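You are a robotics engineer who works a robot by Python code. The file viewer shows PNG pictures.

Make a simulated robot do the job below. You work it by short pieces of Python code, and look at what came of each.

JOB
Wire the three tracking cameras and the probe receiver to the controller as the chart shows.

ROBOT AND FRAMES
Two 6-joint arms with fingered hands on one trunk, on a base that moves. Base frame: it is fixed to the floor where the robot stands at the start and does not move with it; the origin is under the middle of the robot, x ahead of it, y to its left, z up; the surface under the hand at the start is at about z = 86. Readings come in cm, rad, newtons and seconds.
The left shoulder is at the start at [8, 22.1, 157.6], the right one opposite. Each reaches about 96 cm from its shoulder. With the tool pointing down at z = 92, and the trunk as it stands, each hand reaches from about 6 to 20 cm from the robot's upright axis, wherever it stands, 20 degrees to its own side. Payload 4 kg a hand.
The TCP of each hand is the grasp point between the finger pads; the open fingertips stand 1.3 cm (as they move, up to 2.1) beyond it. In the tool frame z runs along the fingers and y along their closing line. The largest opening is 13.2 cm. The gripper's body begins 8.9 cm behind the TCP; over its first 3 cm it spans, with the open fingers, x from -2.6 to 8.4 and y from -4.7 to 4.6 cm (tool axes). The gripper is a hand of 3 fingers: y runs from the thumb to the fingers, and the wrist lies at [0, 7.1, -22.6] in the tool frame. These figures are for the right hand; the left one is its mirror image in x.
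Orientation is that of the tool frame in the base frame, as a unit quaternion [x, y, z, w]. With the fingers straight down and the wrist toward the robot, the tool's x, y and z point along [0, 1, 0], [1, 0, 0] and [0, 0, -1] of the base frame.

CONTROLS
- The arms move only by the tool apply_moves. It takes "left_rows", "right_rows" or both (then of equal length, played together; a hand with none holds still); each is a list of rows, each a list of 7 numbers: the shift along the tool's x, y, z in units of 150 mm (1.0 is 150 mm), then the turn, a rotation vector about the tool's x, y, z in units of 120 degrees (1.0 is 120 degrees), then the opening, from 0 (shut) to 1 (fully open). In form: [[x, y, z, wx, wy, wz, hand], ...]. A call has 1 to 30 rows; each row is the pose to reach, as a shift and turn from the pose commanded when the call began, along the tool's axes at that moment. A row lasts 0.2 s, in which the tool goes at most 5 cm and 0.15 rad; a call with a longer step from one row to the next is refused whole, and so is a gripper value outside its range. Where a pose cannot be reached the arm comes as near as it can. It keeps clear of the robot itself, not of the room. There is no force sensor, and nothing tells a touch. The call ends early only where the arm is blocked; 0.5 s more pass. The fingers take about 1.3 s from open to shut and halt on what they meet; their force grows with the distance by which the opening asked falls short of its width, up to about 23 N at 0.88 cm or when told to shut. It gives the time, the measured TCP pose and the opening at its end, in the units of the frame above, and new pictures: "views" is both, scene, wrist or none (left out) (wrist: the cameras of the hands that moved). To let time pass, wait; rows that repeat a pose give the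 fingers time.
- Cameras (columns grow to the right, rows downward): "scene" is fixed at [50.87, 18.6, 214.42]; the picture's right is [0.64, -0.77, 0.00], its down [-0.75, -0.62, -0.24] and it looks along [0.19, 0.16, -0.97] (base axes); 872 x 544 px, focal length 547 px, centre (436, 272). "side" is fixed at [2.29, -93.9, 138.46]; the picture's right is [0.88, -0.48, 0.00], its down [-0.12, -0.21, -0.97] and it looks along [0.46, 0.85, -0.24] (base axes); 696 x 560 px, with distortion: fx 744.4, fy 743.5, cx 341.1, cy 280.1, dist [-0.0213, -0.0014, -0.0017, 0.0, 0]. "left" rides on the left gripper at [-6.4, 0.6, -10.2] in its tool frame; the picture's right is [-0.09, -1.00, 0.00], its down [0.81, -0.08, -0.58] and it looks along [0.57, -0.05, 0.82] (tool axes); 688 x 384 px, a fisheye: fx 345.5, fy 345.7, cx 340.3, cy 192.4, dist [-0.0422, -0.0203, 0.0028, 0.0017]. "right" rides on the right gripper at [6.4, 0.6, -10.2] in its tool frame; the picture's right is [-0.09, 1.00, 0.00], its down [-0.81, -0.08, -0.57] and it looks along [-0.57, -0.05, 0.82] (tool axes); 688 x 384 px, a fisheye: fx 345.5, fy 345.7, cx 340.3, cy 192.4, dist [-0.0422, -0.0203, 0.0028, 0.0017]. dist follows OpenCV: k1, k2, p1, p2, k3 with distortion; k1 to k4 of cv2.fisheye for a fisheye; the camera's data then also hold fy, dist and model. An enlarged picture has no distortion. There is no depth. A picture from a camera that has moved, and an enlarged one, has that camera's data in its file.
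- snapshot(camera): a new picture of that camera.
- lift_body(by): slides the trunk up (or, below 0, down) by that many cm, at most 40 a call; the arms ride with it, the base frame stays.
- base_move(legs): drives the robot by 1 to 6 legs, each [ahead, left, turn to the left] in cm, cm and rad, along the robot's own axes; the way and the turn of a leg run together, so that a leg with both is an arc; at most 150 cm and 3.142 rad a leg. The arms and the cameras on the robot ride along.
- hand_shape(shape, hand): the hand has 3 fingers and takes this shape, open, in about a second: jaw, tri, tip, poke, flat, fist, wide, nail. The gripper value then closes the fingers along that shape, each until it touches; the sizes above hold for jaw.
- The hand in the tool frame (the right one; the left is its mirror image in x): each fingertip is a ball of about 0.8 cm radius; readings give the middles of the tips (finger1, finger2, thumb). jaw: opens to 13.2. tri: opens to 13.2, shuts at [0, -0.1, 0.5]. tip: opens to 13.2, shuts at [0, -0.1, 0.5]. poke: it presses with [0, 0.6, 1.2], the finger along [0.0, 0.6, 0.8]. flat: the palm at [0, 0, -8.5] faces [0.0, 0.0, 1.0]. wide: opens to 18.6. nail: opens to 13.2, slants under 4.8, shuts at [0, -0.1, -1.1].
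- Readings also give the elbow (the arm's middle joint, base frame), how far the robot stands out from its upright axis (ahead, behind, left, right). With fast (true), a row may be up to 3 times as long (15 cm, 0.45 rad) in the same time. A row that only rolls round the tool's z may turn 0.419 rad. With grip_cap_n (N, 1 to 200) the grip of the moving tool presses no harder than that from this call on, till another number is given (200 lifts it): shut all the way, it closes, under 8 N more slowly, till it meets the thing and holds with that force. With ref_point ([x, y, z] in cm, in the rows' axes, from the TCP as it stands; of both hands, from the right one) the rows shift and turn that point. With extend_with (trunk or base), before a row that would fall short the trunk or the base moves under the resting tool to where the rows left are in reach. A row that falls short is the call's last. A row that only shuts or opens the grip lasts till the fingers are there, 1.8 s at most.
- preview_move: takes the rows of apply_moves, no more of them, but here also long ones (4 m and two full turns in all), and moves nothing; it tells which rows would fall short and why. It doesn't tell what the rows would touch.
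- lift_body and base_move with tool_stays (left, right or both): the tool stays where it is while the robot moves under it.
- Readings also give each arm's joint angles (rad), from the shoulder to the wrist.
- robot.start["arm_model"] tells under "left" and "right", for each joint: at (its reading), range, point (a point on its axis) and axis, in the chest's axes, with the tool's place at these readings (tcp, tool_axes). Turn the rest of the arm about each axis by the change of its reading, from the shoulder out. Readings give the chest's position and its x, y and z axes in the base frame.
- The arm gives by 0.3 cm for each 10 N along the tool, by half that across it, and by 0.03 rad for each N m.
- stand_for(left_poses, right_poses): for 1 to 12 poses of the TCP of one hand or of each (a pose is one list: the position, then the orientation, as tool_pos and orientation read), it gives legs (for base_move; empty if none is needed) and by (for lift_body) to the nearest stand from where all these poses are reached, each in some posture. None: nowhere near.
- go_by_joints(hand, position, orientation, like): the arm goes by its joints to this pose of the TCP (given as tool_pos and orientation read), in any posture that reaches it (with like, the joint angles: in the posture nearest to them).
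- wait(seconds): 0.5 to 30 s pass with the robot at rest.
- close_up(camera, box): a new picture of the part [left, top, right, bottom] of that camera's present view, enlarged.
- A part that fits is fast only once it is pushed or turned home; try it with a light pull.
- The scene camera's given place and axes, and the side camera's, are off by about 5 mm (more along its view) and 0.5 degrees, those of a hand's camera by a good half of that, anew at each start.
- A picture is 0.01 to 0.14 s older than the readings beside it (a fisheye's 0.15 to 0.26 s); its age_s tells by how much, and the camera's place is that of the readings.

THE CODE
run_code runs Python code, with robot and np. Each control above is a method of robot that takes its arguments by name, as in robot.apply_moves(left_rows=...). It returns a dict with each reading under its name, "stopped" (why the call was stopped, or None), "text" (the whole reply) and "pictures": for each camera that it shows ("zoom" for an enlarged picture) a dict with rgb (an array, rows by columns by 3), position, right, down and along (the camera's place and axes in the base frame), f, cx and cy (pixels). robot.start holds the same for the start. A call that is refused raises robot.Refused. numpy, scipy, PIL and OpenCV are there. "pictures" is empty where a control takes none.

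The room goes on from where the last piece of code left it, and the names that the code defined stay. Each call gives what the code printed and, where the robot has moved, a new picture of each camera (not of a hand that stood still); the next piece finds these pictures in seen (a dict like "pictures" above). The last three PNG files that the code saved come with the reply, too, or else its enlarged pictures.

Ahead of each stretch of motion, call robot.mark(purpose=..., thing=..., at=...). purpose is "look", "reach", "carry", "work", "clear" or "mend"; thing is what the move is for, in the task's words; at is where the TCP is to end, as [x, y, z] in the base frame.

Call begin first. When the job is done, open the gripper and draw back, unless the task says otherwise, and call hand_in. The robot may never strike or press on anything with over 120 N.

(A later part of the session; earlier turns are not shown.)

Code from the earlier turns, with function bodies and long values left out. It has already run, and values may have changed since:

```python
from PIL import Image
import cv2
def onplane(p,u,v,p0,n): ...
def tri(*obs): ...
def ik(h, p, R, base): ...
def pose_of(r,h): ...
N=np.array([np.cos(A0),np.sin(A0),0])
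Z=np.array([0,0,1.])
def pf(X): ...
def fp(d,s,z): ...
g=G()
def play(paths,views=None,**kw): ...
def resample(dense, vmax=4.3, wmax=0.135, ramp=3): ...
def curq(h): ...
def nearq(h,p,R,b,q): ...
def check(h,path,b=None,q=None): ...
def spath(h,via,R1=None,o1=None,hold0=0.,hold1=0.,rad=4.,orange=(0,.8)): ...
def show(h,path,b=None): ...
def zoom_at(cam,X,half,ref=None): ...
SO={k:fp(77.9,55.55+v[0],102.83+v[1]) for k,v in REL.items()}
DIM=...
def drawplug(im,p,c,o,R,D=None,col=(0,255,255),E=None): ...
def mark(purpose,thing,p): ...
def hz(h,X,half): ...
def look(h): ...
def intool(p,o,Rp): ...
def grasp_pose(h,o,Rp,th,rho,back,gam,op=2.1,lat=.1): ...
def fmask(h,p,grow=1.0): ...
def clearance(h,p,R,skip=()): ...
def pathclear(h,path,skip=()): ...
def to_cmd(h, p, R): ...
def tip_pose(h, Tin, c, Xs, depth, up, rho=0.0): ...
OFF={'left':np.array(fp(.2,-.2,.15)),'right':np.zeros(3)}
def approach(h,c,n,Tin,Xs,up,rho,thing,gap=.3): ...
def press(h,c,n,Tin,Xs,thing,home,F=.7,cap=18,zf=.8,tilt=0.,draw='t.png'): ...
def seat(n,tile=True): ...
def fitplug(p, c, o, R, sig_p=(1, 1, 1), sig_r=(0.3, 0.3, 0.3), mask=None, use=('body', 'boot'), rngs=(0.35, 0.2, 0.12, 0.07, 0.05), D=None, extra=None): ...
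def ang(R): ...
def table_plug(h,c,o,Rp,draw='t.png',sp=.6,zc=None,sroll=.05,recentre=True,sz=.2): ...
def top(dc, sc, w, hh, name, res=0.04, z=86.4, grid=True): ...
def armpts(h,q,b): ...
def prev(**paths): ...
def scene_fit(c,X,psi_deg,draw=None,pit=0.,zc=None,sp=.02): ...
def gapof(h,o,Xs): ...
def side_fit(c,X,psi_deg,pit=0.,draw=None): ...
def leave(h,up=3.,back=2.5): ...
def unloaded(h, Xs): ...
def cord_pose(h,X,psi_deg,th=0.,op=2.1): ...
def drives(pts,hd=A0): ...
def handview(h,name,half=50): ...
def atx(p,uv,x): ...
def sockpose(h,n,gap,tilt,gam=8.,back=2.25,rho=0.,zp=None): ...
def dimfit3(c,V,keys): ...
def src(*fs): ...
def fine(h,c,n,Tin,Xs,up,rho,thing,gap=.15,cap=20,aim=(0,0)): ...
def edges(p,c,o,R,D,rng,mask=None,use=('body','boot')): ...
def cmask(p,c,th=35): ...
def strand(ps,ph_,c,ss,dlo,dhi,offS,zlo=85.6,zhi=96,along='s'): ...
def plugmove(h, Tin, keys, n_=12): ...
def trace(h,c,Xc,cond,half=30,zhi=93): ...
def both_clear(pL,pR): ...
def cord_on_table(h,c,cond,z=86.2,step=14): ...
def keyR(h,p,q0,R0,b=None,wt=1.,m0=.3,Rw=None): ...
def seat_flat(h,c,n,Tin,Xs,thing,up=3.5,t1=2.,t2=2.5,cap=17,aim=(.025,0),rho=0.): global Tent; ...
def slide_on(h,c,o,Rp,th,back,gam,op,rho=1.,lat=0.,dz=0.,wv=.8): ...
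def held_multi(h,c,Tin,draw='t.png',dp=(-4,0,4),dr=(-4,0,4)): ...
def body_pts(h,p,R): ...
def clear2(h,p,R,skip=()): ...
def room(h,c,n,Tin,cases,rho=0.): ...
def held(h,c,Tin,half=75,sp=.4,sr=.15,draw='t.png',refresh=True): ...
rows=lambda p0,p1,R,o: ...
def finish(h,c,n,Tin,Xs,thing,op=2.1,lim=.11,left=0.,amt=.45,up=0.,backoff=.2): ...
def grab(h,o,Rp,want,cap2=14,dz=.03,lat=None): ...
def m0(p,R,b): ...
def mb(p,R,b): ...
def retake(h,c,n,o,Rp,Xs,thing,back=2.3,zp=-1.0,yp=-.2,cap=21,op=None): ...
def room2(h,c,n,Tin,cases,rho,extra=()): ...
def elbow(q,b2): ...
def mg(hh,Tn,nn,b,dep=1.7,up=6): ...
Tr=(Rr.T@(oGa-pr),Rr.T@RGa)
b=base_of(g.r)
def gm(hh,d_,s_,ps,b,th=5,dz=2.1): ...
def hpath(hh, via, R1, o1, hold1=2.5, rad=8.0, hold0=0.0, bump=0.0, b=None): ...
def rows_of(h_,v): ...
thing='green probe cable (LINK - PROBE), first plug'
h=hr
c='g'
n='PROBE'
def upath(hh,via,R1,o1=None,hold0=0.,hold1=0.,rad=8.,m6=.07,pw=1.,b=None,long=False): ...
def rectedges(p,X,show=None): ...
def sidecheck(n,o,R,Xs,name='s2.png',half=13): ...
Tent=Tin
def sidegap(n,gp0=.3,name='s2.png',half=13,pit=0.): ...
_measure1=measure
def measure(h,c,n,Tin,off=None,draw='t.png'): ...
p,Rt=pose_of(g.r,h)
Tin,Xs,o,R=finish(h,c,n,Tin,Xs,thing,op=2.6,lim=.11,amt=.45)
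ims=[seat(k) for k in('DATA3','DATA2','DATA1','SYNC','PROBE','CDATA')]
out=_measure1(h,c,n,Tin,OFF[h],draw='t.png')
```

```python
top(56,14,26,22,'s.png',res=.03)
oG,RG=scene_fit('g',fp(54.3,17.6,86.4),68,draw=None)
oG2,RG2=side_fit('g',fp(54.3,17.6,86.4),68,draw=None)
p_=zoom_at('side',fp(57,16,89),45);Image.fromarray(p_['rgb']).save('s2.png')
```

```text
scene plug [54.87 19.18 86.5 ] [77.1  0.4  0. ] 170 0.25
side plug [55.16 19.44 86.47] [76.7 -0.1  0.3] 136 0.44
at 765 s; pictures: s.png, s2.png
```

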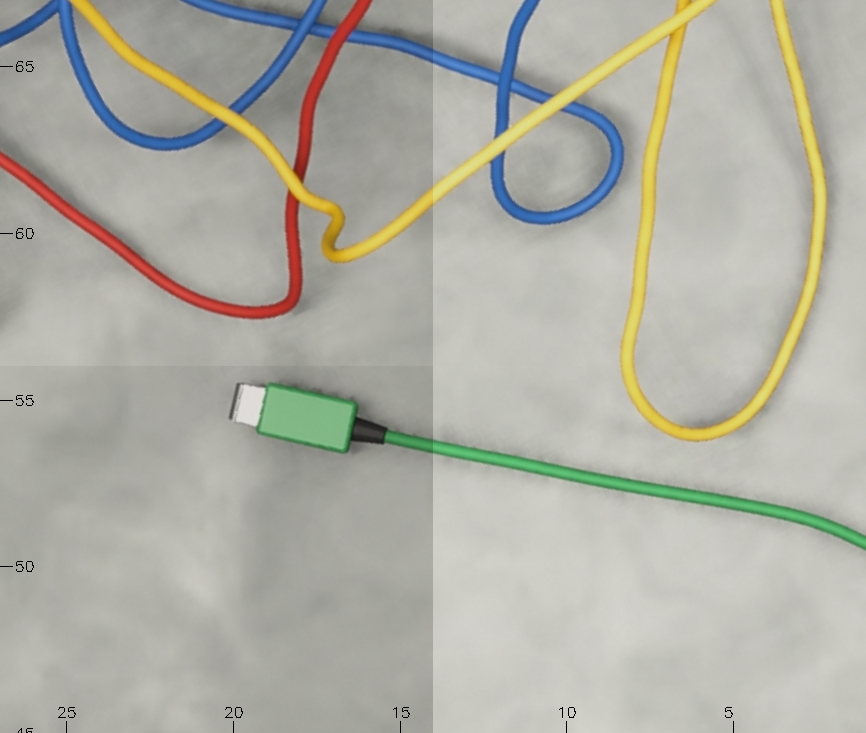

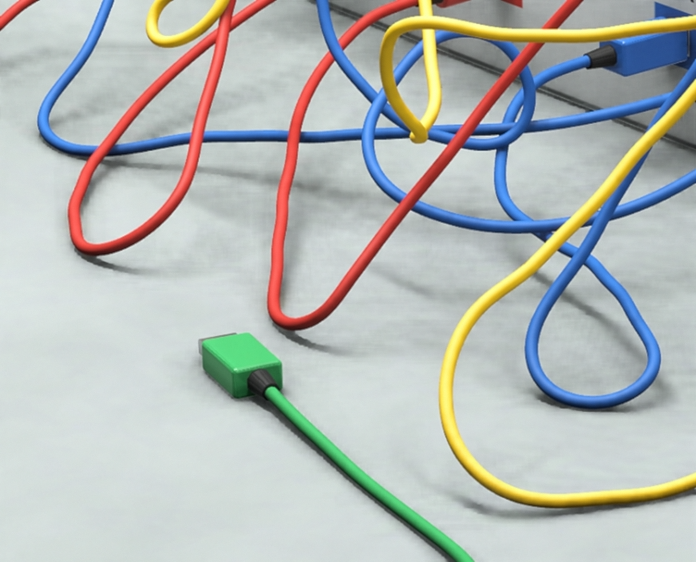

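```python
pg,Rg=grasp_pose(h,oG,RG,np.radians(4),np.radians(1),2.23,np.radians(8),2.3,0);pg=pg+Z*.1
p0,R0=g.cmd[h];up_=-R0[:,2]
via=[p0+up_*1.4-N*.5,p0+up_*2.6-N*3,fp(60,-6,95),fp(47.5,8,93),pg+Z*2.3-N*2.5,pg+Z*2.1]
dense=upath(h,via,Rg,2.3/13.2,hold0=5,hold1=3.,rad=9)
path=resample(dense,vmax=3.8);show(h,path);print(pathclear(h,path,('PROBE',)));q_=curq(h)
for i,k in enumerate(path):
    q_=nearq(h,k[0],k[1],b,q_)[0]
    if i%2==0: print(i,pf(k[0]).round(1),q_.round(2),armpts(h,q_,b)[2].round(0))
prev(right=path)
# the yellow curl in 3-D
ps_=zoom_at('side',fp(57,16,89),45);print(pf(onplane(ps_,(386,60),fp(58.9,16.1,0),N)) if 0 else '');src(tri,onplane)
```

```text
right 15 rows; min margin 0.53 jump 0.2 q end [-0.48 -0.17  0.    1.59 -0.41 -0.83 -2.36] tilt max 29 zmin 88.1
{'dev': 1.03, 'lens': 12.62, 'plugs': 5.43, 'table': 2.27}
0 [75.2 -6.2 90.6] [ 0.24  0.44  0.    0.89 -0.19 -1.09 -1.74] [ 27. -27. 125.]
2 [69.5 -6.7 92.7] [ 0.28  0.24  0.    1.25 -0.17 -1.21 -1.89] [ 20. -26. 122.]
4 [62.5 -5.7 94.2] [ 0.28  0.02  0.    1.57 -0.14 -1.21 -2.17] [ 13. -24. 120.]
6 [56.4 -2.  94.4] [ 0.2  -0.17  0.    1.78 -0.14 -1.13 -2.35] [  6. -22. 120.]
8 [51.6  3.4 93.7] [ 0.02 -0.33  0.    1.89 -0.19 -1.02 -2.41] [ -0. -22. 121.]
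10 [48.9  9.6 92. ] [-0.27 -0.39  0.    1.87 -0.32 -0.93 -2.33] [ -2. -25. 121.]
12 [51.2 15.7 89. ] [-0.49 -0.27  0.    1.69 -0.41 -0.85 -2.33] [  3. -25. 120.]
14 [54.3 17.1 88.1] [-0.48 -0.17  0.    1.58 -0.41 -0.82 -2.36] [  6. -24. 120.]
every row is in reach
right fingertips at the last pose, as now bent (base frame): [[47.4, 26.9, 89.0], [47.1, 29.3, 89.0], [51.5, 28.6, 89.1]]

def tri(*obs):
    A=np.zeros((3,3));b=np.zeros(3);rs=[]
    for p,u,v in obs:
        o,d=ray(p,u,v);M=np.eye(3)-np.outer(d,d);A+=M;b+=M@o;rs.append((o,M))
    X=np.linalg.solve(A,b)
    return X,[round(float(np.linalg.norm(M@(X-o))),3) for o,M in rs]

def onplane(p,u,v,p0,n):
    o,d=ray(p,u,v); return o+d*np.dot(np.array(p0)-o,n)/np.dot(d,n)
at 765 s; pictures: scene, side, 2943_zoom.png
```

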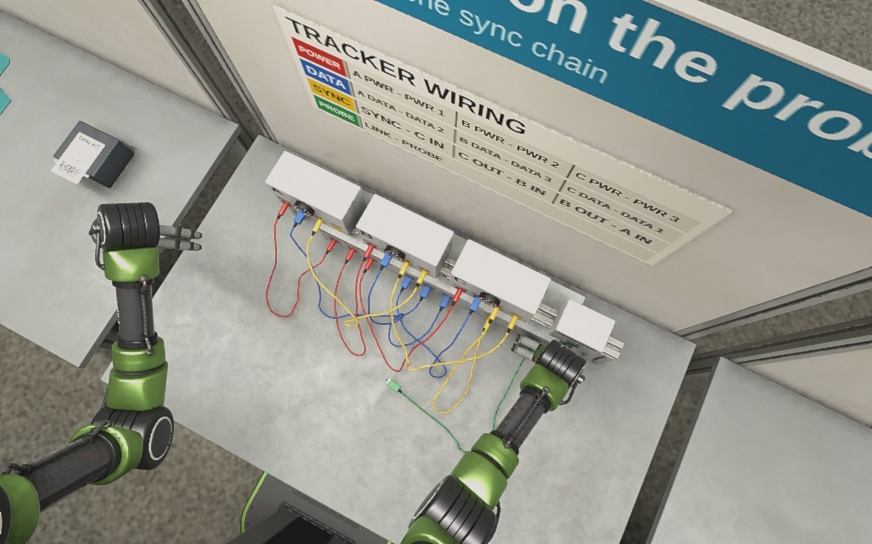

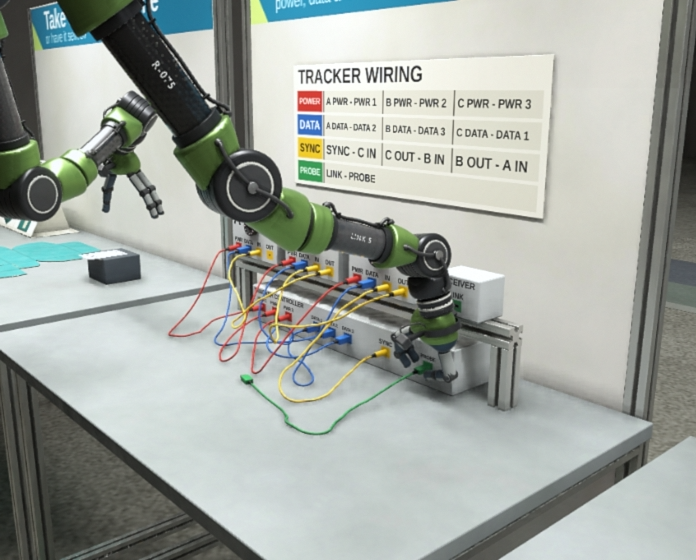

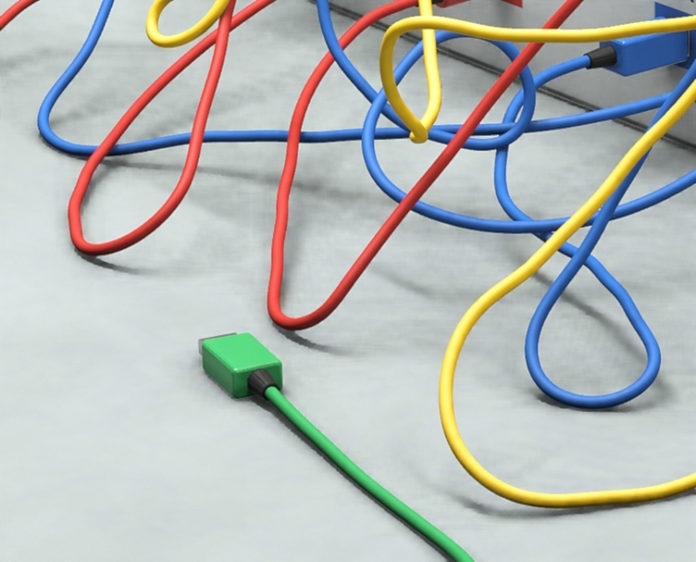

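```python
thing='green probe cable (LINK - PROBE), second plug';n='LINK';g.nopin=False
mark('reach',thing,path[-1][0]);play({h:path})
o,Rp=table_plug(h,c,oG,RG)
```

```text
right t 768.1 at [54.17 17.13 87.8 ] err [-0.14  0.04 -0.26] rot [-0.003  0.001  0.005] open 2.28
table plug [54.97 19.12 86.64] [77.6  0.4 -0.2] 189 0.13 in tool [-1.9  -0.63  1.25] tool-cmd [-0.11  0.11 -0.29]
at 768 s; pictures: scene, right, side, t.png
```

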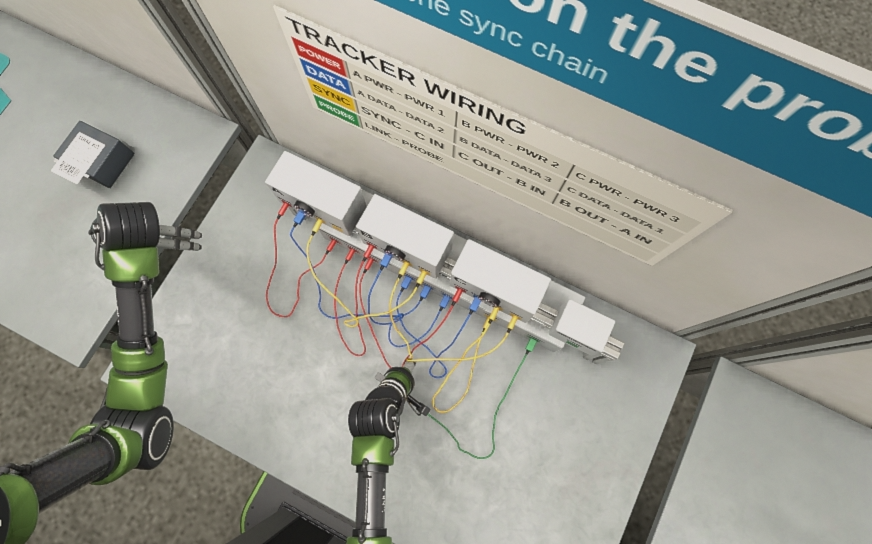

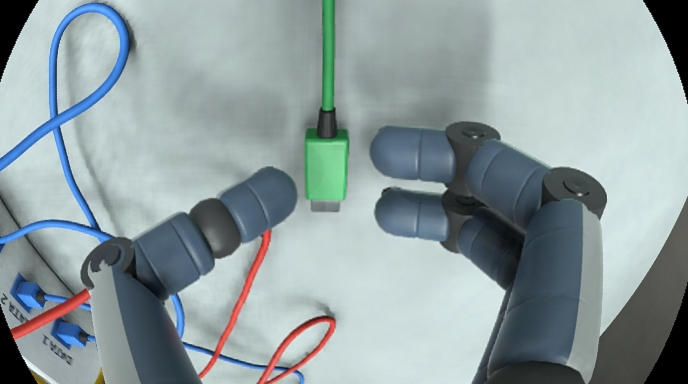

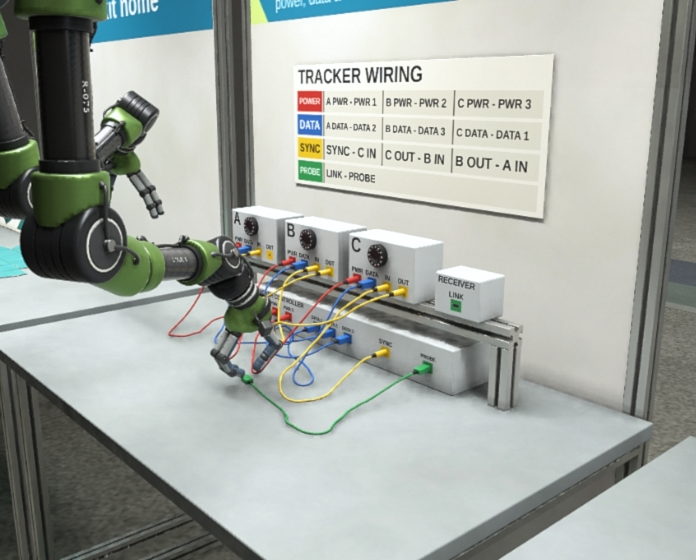

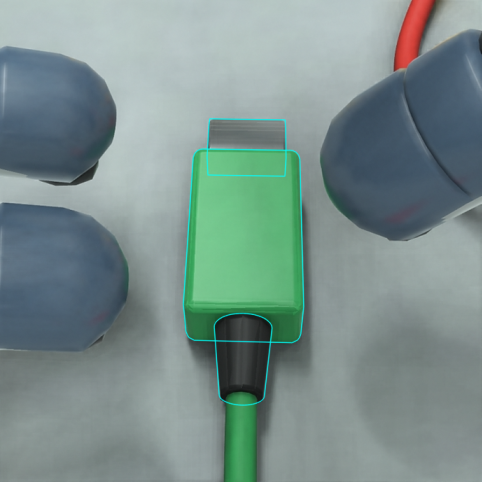

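```python
_,Rg=grasp_pose(h,o,Rp,np.radians(4),np.radians(1),2.23,np.radians(8),2.3,0);want=np.array([-2.1,-.33,-.74])
p1,R1=to_cmd(h,o-Rg@want,Rg);p0,R0=g.cmd[h];print(pf(p1),pf(p1-p0));free=np.array(g.r[h+'_fingertips'])
path=resample(spath(h,[p1+Z*1.3,p1],R1,2.3/13.2,rad=.6,hold1=1.1),vmax=.9,wmax=.08,ramp=2)
mark('reach',thing,p1);play({h:path});print(free[:,2]-np.array(g.r[h+'_fingertips'])[:,2],g.r[h+'_fingertips'])
o,Rp=table_plug(h,c,o,Rp,recentre=False,sp=.3)
```

```text
[54.578 17.006 86.045] [ 0.269 -0.087 -2.011]
right t 769.4 at [54.61 17.2  85.91] err [ 0.03  0.19 -0.14] rot [-0.006  0.002  0.001] open 2.28
[0. 0. 0.] [[1.25, 1.95, -1.13], [-1.21, 1.97, -1.12], [-0.13, -2.04, -1.22]]
table plug [54.94 19.01 86.55] [77.4  0.3 -0.3] 188 0.13 in tool [-2.01 -0.23 -0.5 ] tool-cmd [-0.04  0.05 -0.13]
at 769 s; pictures: scene, right, side, t.png
```

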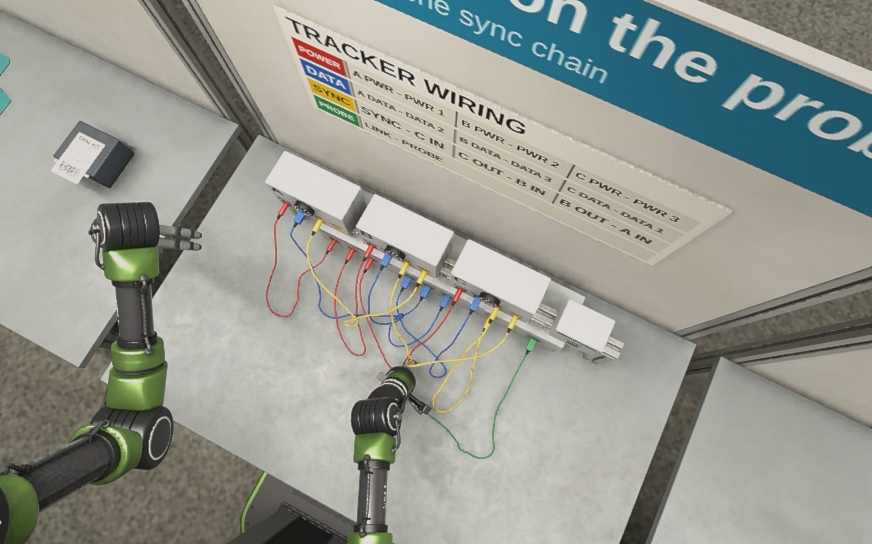

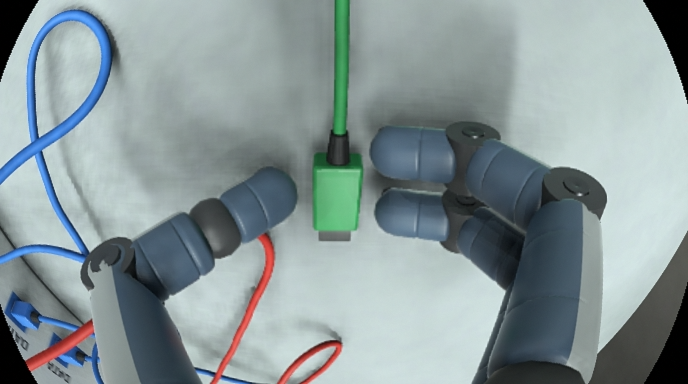

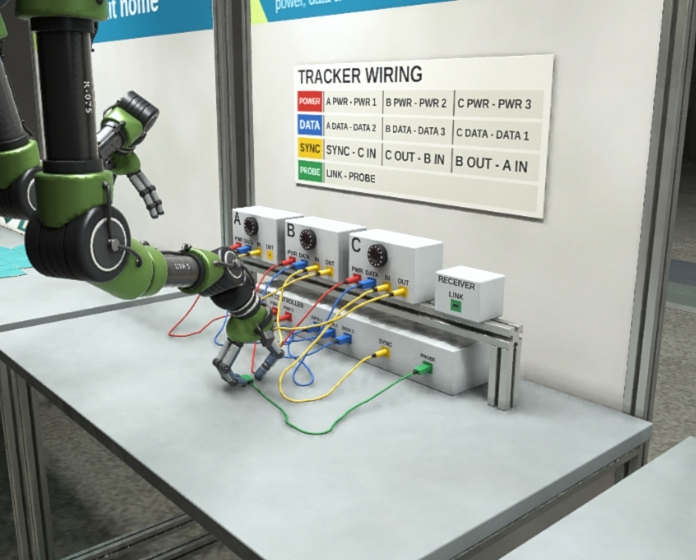

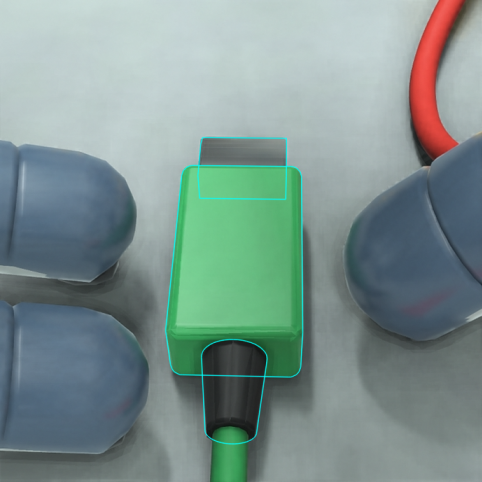

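```python
p0,R0=g.cmd[h];p1=p0+R0@np.array([.11,.05,.27]);mark('reach',thing,p1)
r=play({h:[(p1,R0,g.op[h]),(p1,R0,0.)]},grip_cap_n=5);print(r[h+'_fingertips'])
r=play({h:[(*g.cmd[h],0.)]},grip_cap_n=15);print(r[h+'_fingertips'])
Tin=held(h,c,(np.array([-2.1,-.27,-.85]),Tr[1]))[0]
```

```text
right t 770.6 at [54.65 17.03 85.84] err [0.13 0.1  0.07] rot [-0.007 -0.001  0.001] open 1.04
[[1.21, 1.17, -1.13], [-1.23, 1.29, -1.02], [0.02, -1.39, -1.34]]
right t 771.2 at [54.6  17.03 85.79] err [0.08 0.1  0.02] rot [-0.005  0.001  0.001] open 1.01
[[1.22, 1.06, -1.09], [-1.21, 1.2, -1.12], [-0.03, -1.28, -1.26]]
plug [54.935 19.119 86.816] [77.5  0.7 -2.9] n 127 0.19 | in tool [-2.15 -0.19 -0.91] theta 3.1 yaw-to-thumb 172.3 roll -4.4
at 771 s; pictures: scene, right, side, t.png
```

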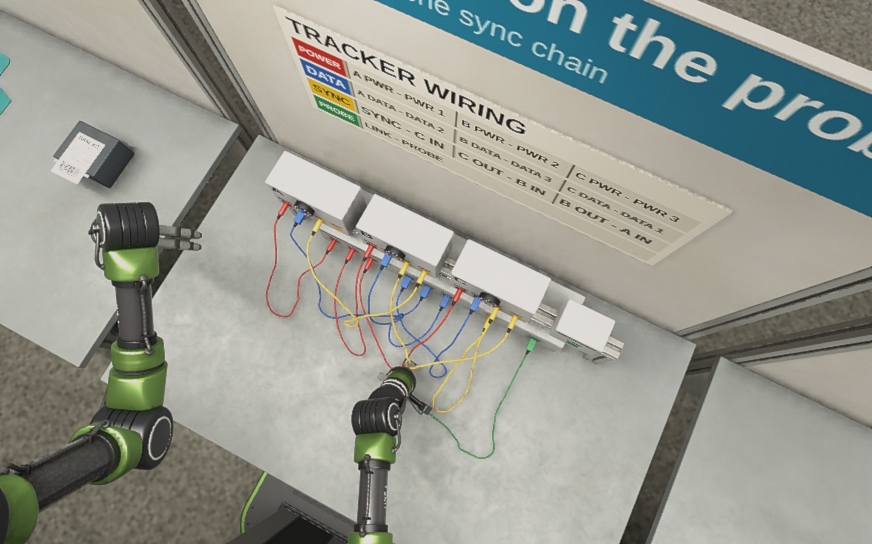

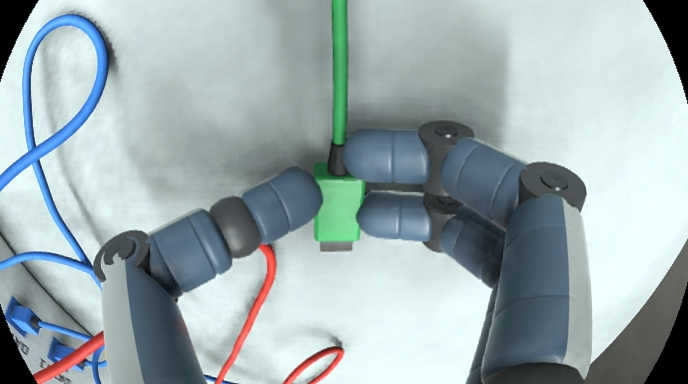

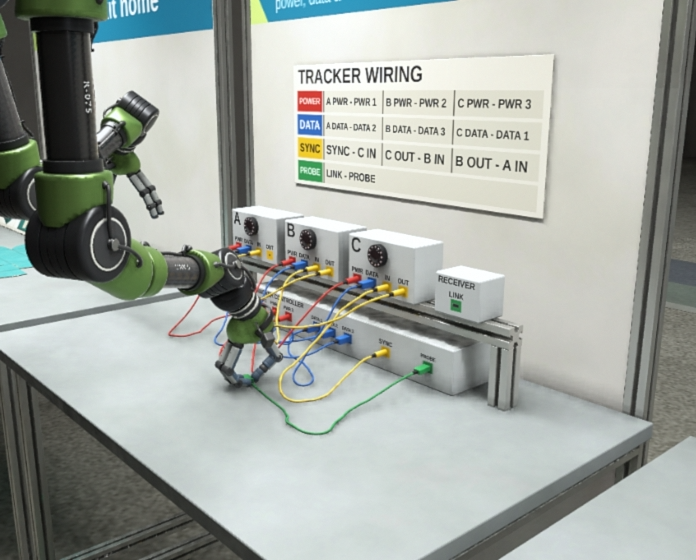

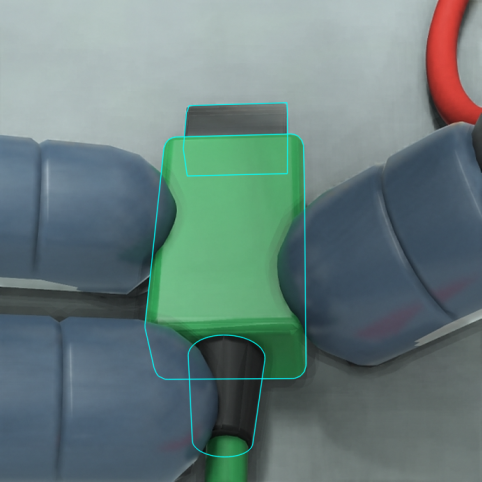

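```python
p0,R0=g.cmd[h];Tpred=Tent;OFF[h]=fp(.1,-.35,.35)
pi_,Ri=tip_pose(h,Tpred,c,SO[n]+OFF[h],-2.6,np.radians(2.5),0)
via=[p0+Z*1.6-N*.2,fp(50,15.5,90.5),fp(52,3,98.5),fp(63,-10.5,104),pi_-N*3+Z*.8,pi_]
dense=upath(h,via,Ri,0.,hold0=3,hold1=5,rad=8)
path=resample(dense,vmax=3.2);show(h,path);print(pathclear(h,path));q_=curq(h)
for i,k in enumerate(path):
    q_=nearq(h,k[0],k[1],b,q_)[0]
    if i%2==0: print(i,pf(k[0]).round(1),ang(k[1]@Tpred[1]),q_.round(2),armpts(h,q_,b)[2].round(0))
for dep,up in((-.2,3),(.95,5)):
    p_,R_=tip_pose(h,Tpred,c,SO[n],dep,np.radians(up),0);print(clearance(h,p_,R_),[(x[0].round(2),round(x[1],2)) for x in ik(h,p_,R_,b)][:1])
m,j,q=check(h,path);assert m.min()>.1 and j<.4
ss_=np.array([pf(k[0])[1] for k in dense]);i1=int(np.argmax(ss_<-5))
pa=resample(dense[:i1+1],vmax=3.0,ramp=4);prev(right=pa)
```

```text
right 18 rows; min margin 0.42 jump 0.13 q end [ 0.35  0.39  0.    1.33 -0.16 -1.51 -1.94] tilt max 28 zmin 86.8
{'dev': 3.61, 'lens': 14.07, 'plugs': 9.97, 'table': 0.97}
0 [54.3 16.9 86.8] [ 81.6   0.1 -26.5] [-0.47 -0.17  0.    1.54 -0.41 -0.78 -2.35] [  6. -24. 120.]
2 [50.9 15.5 90.1] [ 75.6   1.6 -24.9] [-0.47 -0.28  0.    1.73 -0.41 -0.91 -2.28] [  2. -25. 120.]
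4 [50.8 10.7 93.6] [ 63.5   4.  -21.3] [-0.29 -0.33  0.    1.88 -0.32 -1.02 -2.3 ] [  0. -25. 121.]
6 [51.9  5.6 96.7] [ 51.3   5.6 -17.3] [-0.08 -0.31  0.    1.97 -0.23 -1.15 -2.35] [  0. -23. 121.]
8 [54.3  0.6 99.3] [ 38.9   6.3 -13. ] [ 0.11 -0.23  0.    1.98 -0.17 -1.29 -2.35] [  4. -22. 120.]
10 [ 57.7  -4.  101.3] [26.6  6.1 -8.7] [ 0.25 -0.09  0.    1.91 -0.15 -1.42 -2.29] [  9. -23. 120.]
12 [ 61.4  -8.4 103.2] [14.3  4.9 -4.5] [ 0.35  0.06  0.    1.8  -0.14 -1.53 -2.19] [ 14. -25. 120.]
14 [ 66.6 -11.2 103.6] [ 2.1  2.9 -0.6] [ 0.38  0.23  0.    1.59 -0.15 -1.59 -2.02] [ 20. -27. 122.]
16 [ 71.5 -11.8 102.7] [-0.   2.5  0. ] [ 0.36  0.36  0.    1.38 -0.15 -1.53 -1.95] [ 24. -28. 124.]
{'dev': 1.32, 'lens': 13.28, 'plugs': 9.38, 'table': 15.58} [(array([ 0.33,  0.44,  0.  ,  1.23, -0.16, -1.46, -1.91]), np.float64(0.55))]
{'dev': 0.21, 'lens': 13.2, 'plugs': 9.36, 'table': 15.48} [(array([ 0.33,  0.45,  0.  ,  1.2 , -0.15, -1.41, -1.9 ]), np.float64(0.59))]
every row is in reach
right fingertips at the last pose, as now bent (base frame): [[56.7, 7.4, 102.8], [58.4, 9.0, 103.3], [59.1, 6.4, 102.4]]
at 771 s; pictures: scene, side
```

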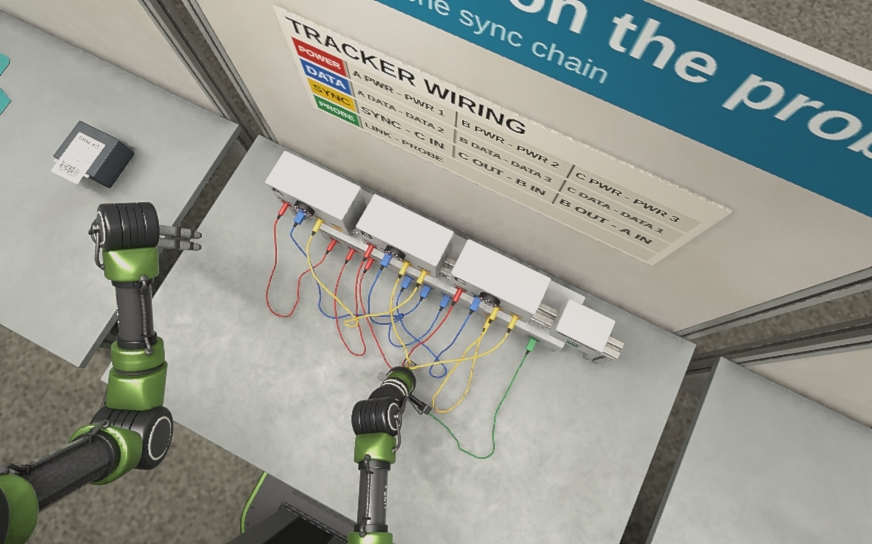

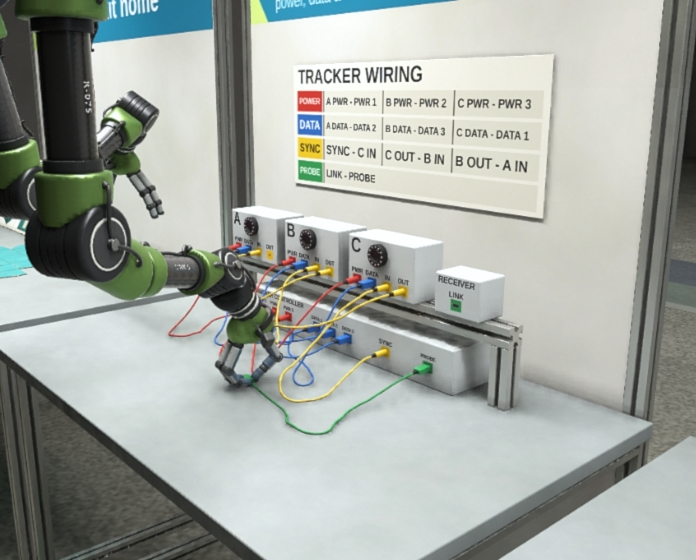

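```python
mark('carry',thing,pi_);play({h:pa},grip_cap_n=16);print(g.r[h+'_fingertips'])
Tin,o,R=held_multi(h,c,Tpred,dp=(-4,0,4),dr=(-10,0,14,28))
```

```text
right t 774.6 at [ 58.51  -5.12 101.65] err [-0.06 -0.06 -0.13] rot [ 0.001 -0.001  0.   ] open 0.94
[[1.22, 1.06, -1.09], [-1.17, 1.45, -1.02], [-0.03, -1.14, -1.37]]
[ 60.242  -4.593 102.528] [22.4  1.7  5.8] 64 0.32 [-2.1  -0.14 -0.51] [ 165.4   -7.7 -173.8]
[ 60.233  -4.459 102.506] [24.3  2.3  7.4] 62 0.35 [-2.15 -0.04 -0.44] [ 167.4   -7.9 -175.8]
[ 60.22   -4.471 102.519] [24.4  2.1  7.4] 62 0.45 [-2.13 -0.04 -0.45] [ 167.4   -8.  -175.7]
[ 60.268  -4.501 102.486] [23.4  2.3  7.7] 59 0.54 [-2.15 -0.09 -0.43] [ 167.5   -7.6 -174.9]
at 775 s; pictures: scene, right, side, t.png
```

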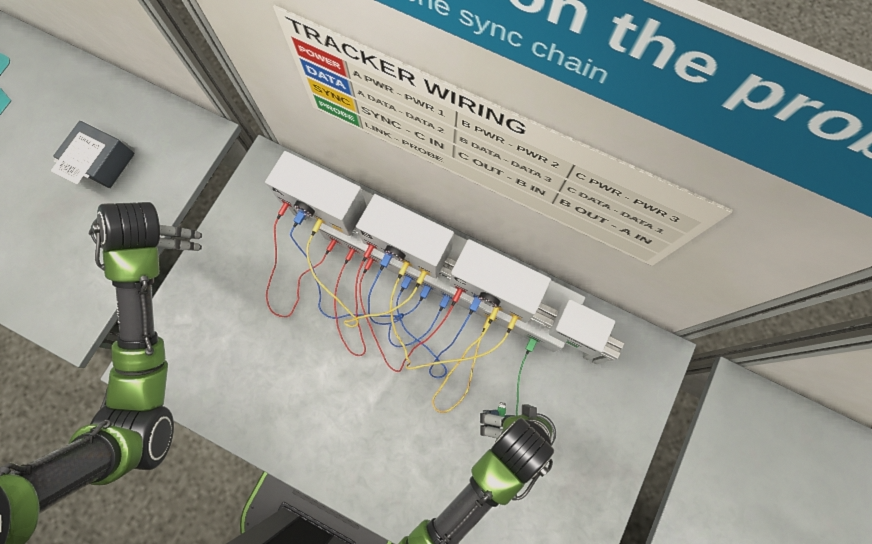

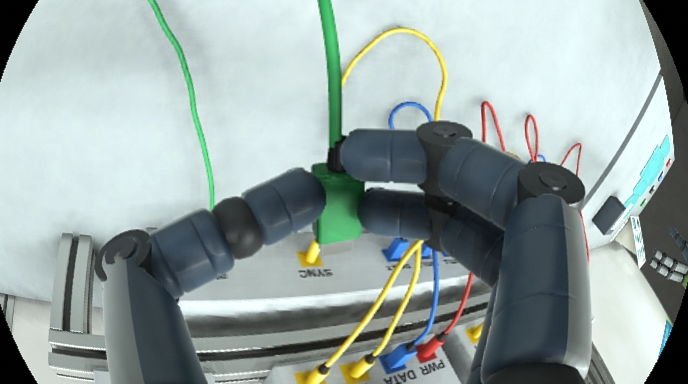

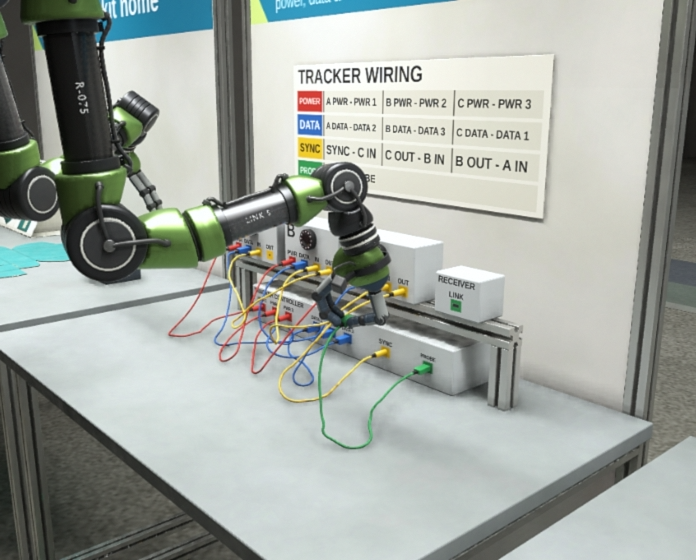

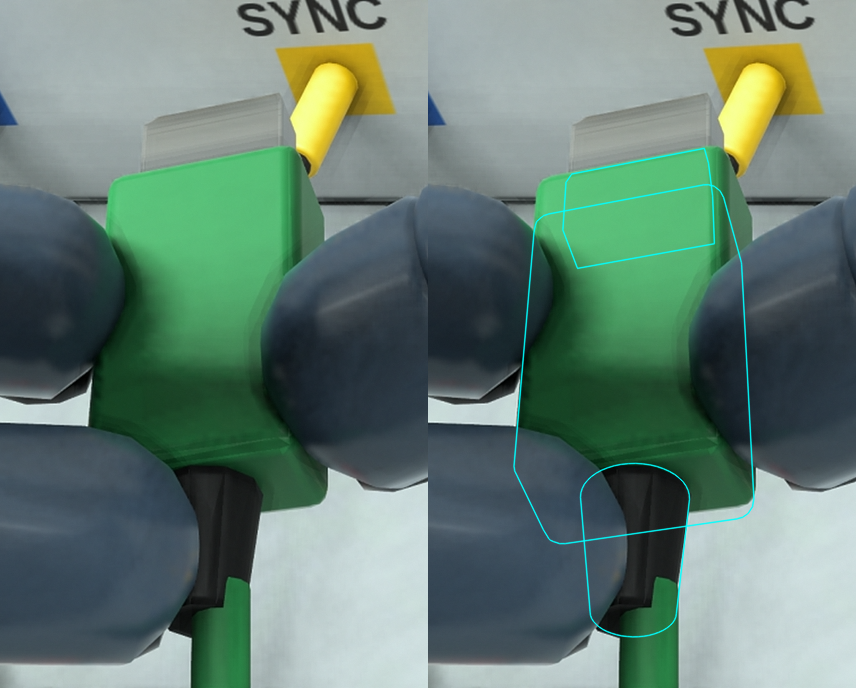

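```python
Tin,o,R=held_multi(h,c,Tin,dp=(8,14,20,26),dr=(-4,0,4))
p_=zoom_at('side',o-R[:,0]*1.5,18);Image.fromarray(p_['rgb']).save('s2.png')
```

```text
[ 60.334  -4.781 102.933] [18.2 10.4  3.2] 119 0.23 [-2.18 -0.21 -0.95] [ 162.4    1.8 -172.8]
[ 60.332  -4.781 102.934] [18.2 10.3  3.3] 118 0.25 [-2.18 -0.21 -0.95] [ 162.4    1.8 -172.9]
[ 60.336  -4.779 102.931] [18.2 10.4  3.3] 118 0.25 [-2.18 -0.21 -0.95] [ 162.5    1.8 -172.8]
[ 60.295  -4.707 102.946] [19.8 10.4  4.7] 83 0.26 [-2.18 -0.12 -0.94] [ 164.1    1.3 -174.4]
at 775 s; pictures: t.png, s2.png
```

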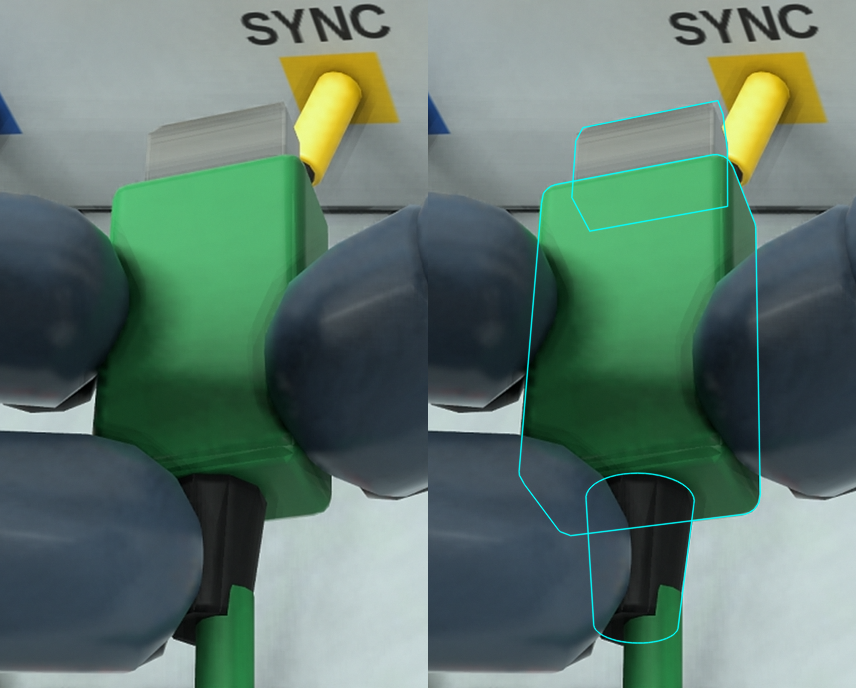

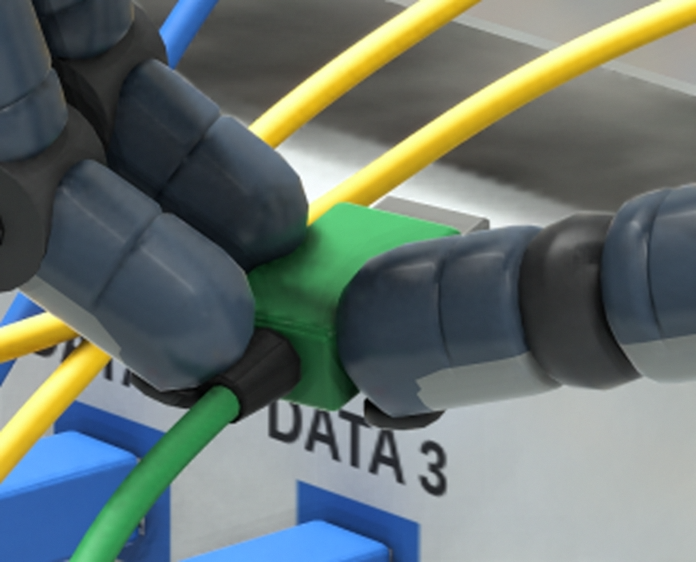

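```python
for dep,up in((-.2,3),(.5,3),(.95,5)):
    p_,R_=tip_pose(h,Tin,c,SO[n],dep,np.radians(up),0);print(clearance(h,p_,R_),[(x[0].round(2),round(x[1],2)) for x in ik(h,p_,R_,b)][:1])
pi_,Ri=tip_pose(h,Tin,c,SO[n]+OFF[h],-2.6,np.radians(2.5),0)
path=resample(upath(h,[fp(64,-10.8,103.6),pi_-N*3+Z*.4,pi_],Ri,0.,hold1=3,rad=6),vmax=2.8);show(h,path);print(pathclear(h,path))
m,j,q=check(h,path);assert m.min()>.1 and j<.4
mark('carry',thing,pi_);play({h:path},grip_cap_n=16);print(g.r[h+'_fingertips'])
g.bias,g.bsd=.013,.003;g.useplugged=False;g.nopin=False
Tin,o,R=held_multi(h,c,Tin,draw='s.png')
Tin,Xs,o,R=measure(h,c,n,Tin,OFF[h]);sidecheck(n,o,R,Xs)
print(rectedges(hz(h,Xs,45),Xs)[0])
```

```text
{'dev': 1.48, 'lens': 12.17, 'plugs': 8.65, 'table': 15.67} [(array([ 0.25,  0.46,  0.  ,  1.21, -0.35, -1.47, -1.94]), np.float64(0.54))]
{'dev': 0.78, 'lens': 12.1, 'plugs': 8.65, 'table': 15.67} [(array([ 0.25,  0.48,  0.  ,  1.18, -0.35, -1.46, -1.93]), np.float64(0.55))]
{'dev': 0.34, 'lens': 12.08, 'plugs': 8.62, 'table': 15.57} [(array([ 0.25,  0.47,  0.  ,  1.19, -0.34, -1.43, -1.92]), np.float64(0.58))]
right 8 rows; min margin 0.45 jump 0.13 q end [ 0.27  0.4   0.    1.32 -0.34 -1.52 -1.98] tilt max 22 zmin 102.0
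{'dev': 3.77, 'lens': 12.96, 'plugs': 9.3, 'table': 15.77}
right t 776.8 at [ 72.17 -11.82 102.15] err [-0.15  0.08 -0.03] rot [-0.003 -0.003  0.005] open 0.94
[[1.22, 1.06, -1.09], [-1.17, 1.45, -1.02], [-0.03, -1.14, -1.37]]
[ 74.217 -12.016 102.994] [ 0.5  2.4 -1.1] 128 0.38 [-2.16 -0.2  -0.96] [ 161.4    1.6 -172.9]
[ 74.224 -12.015 102.989] [ 0.4  2.6 -1. ] 129 0.39 [-2.17 -0.2  -0.95] [ 161.5    1.8 -172.9]
[ 74.216 -12.016 102.995] [ 0.5  2.4 -1.3] 128 0.39 [-2.16 -0.2  -0.96] [ 161.3    1.6 -172.9]
[ 74.22  -12.015 102.992] [ 0.4  2.5 -1. ] 129 0.4 [-2.17 -0.2  -0.96] [ 161.5    1.7 -172.9]
plug [ 74.222 -12.014 102.982] [ 0.5  2.4 -1.1] n 128 0.35 | in tool [-2.17 -0.2  -0.95] theta -1.6 yaw-to-thumb 172.9 roll -18.5
socket LINK [ 78.023 -12.002 103.25 ] off [ 0.123 -0.252  0.42 ] rot [-0.006  0.008  0.002] bias 0.013 [('LINK', 56)] med 0.14 [0.036 0.018 0.027]
socket - tip (ahead,left,up) [2.902 0.005 0.23 ]
side - hand [-0.007  0.025  0.038] as depth along hand ray -0.084, across 0.001 61 0.44 [ 0.13 -0.52 -0.84] [-0.68  0.57 -0.46]
{'w': [(np.float64(0.669), np.float64(-0.01)), (np.float64(0.741), np.float64(-0.016)), (np.float64(1.214), np.float64(0.001))], 'h': [(np.float64(0.287), np.float64(0.027)), (np.float64(0.353), np.float64(0.027)), (np.float64(1.02), np.float64(0.001))]}
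at 777 s; pictures: scene, right, side, s.png, t.png, s2.png
```

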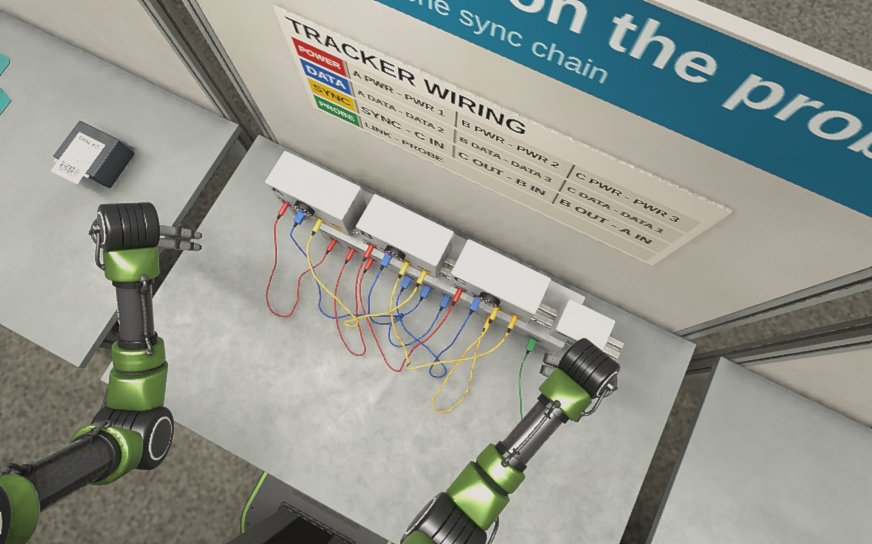

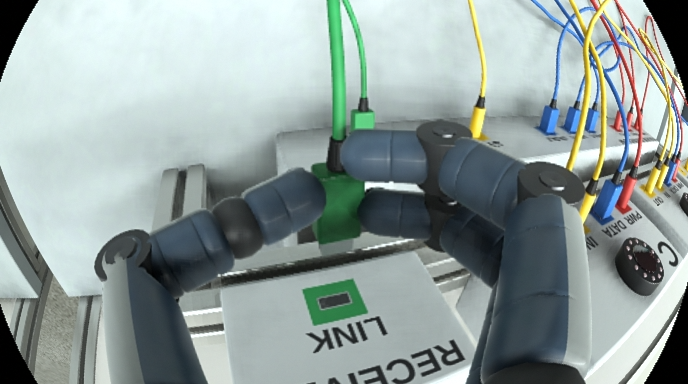

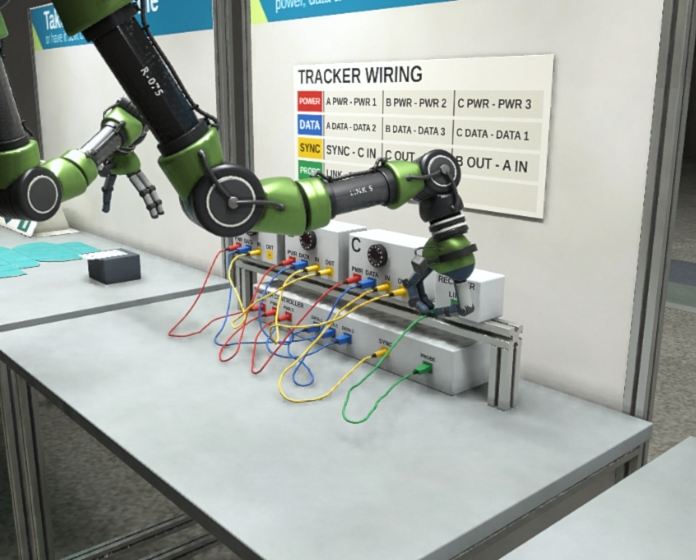

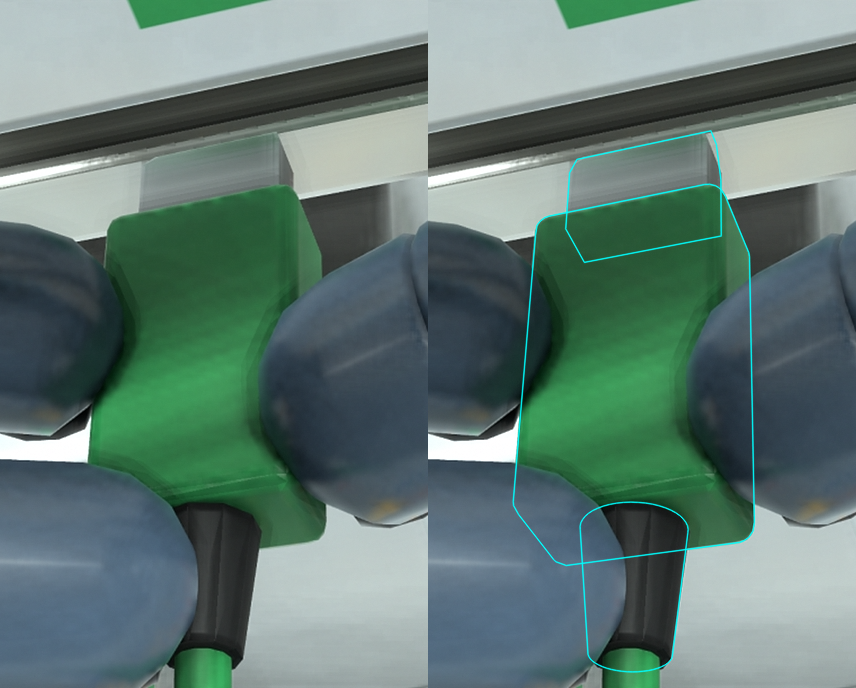

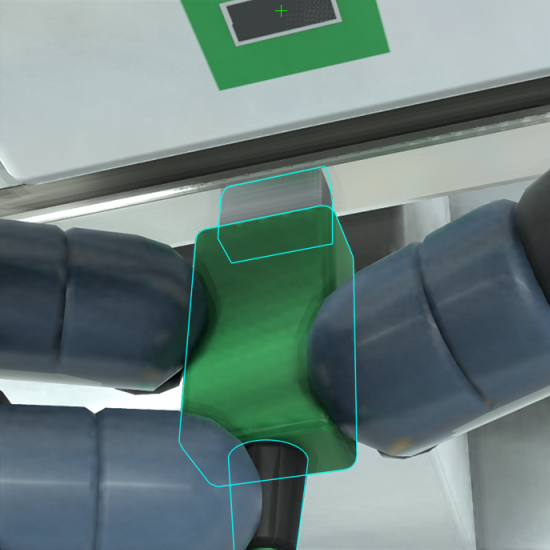

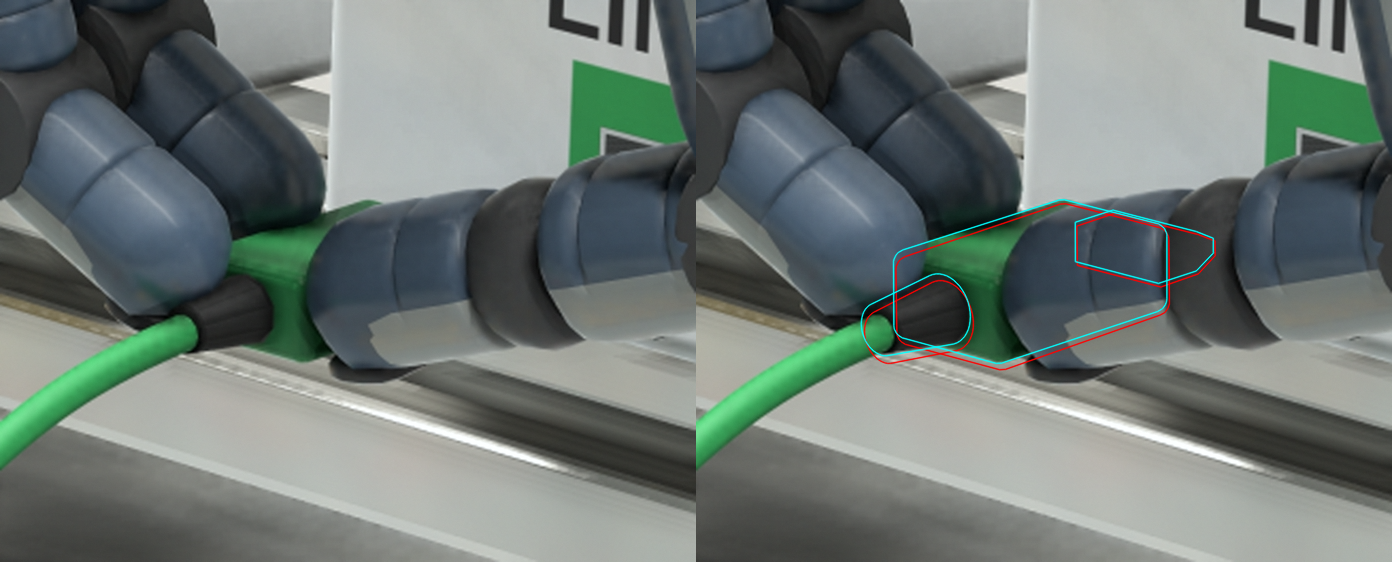

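```python
OFF[h]=Xs-SO[n];g.bias,g.bsd=.015,.003
Tin,Xs,o,R=approach(h,c,n,Tin,Xs,2.5,0,thing,gap=.28)
sidecheck(n,o,R,Xs)
```

```text
right t 778.3 at [ 74.7  -11.77 102.28] err [-0.24  0.08 -0.13] rot [-0.003 -0.     0.002] open 0.94
plug [ 76.972 -12.086 103.181] [-0.1  2.4 -0. ] n 121 0.4 | in tool [-2.17 -0.2  -0.94] theta -1.5 yaw-to-thumb 172.9 roll -18.6
socket LINK [ 78.146 -12.089 103.264] off [ 0.246 -0.339  0.434] rot [-0.004  0.001  0.001] bias 0.015 [('LINK', 45)] med 0.14 [0.027 0.016 0.026]
socket - tip (ahead,left,up) [ 0.274 -0.001  0.046]
side - hand [ 0.017 -0.006  0.033] as depth along hand ray -0.043, across -0.029 65 0.38 [ 0.11 -0.51 -0.85] [-0.67  0.59 -0.45]
at 778 s; pictures: scene, right, side, t.png, s2.png
```

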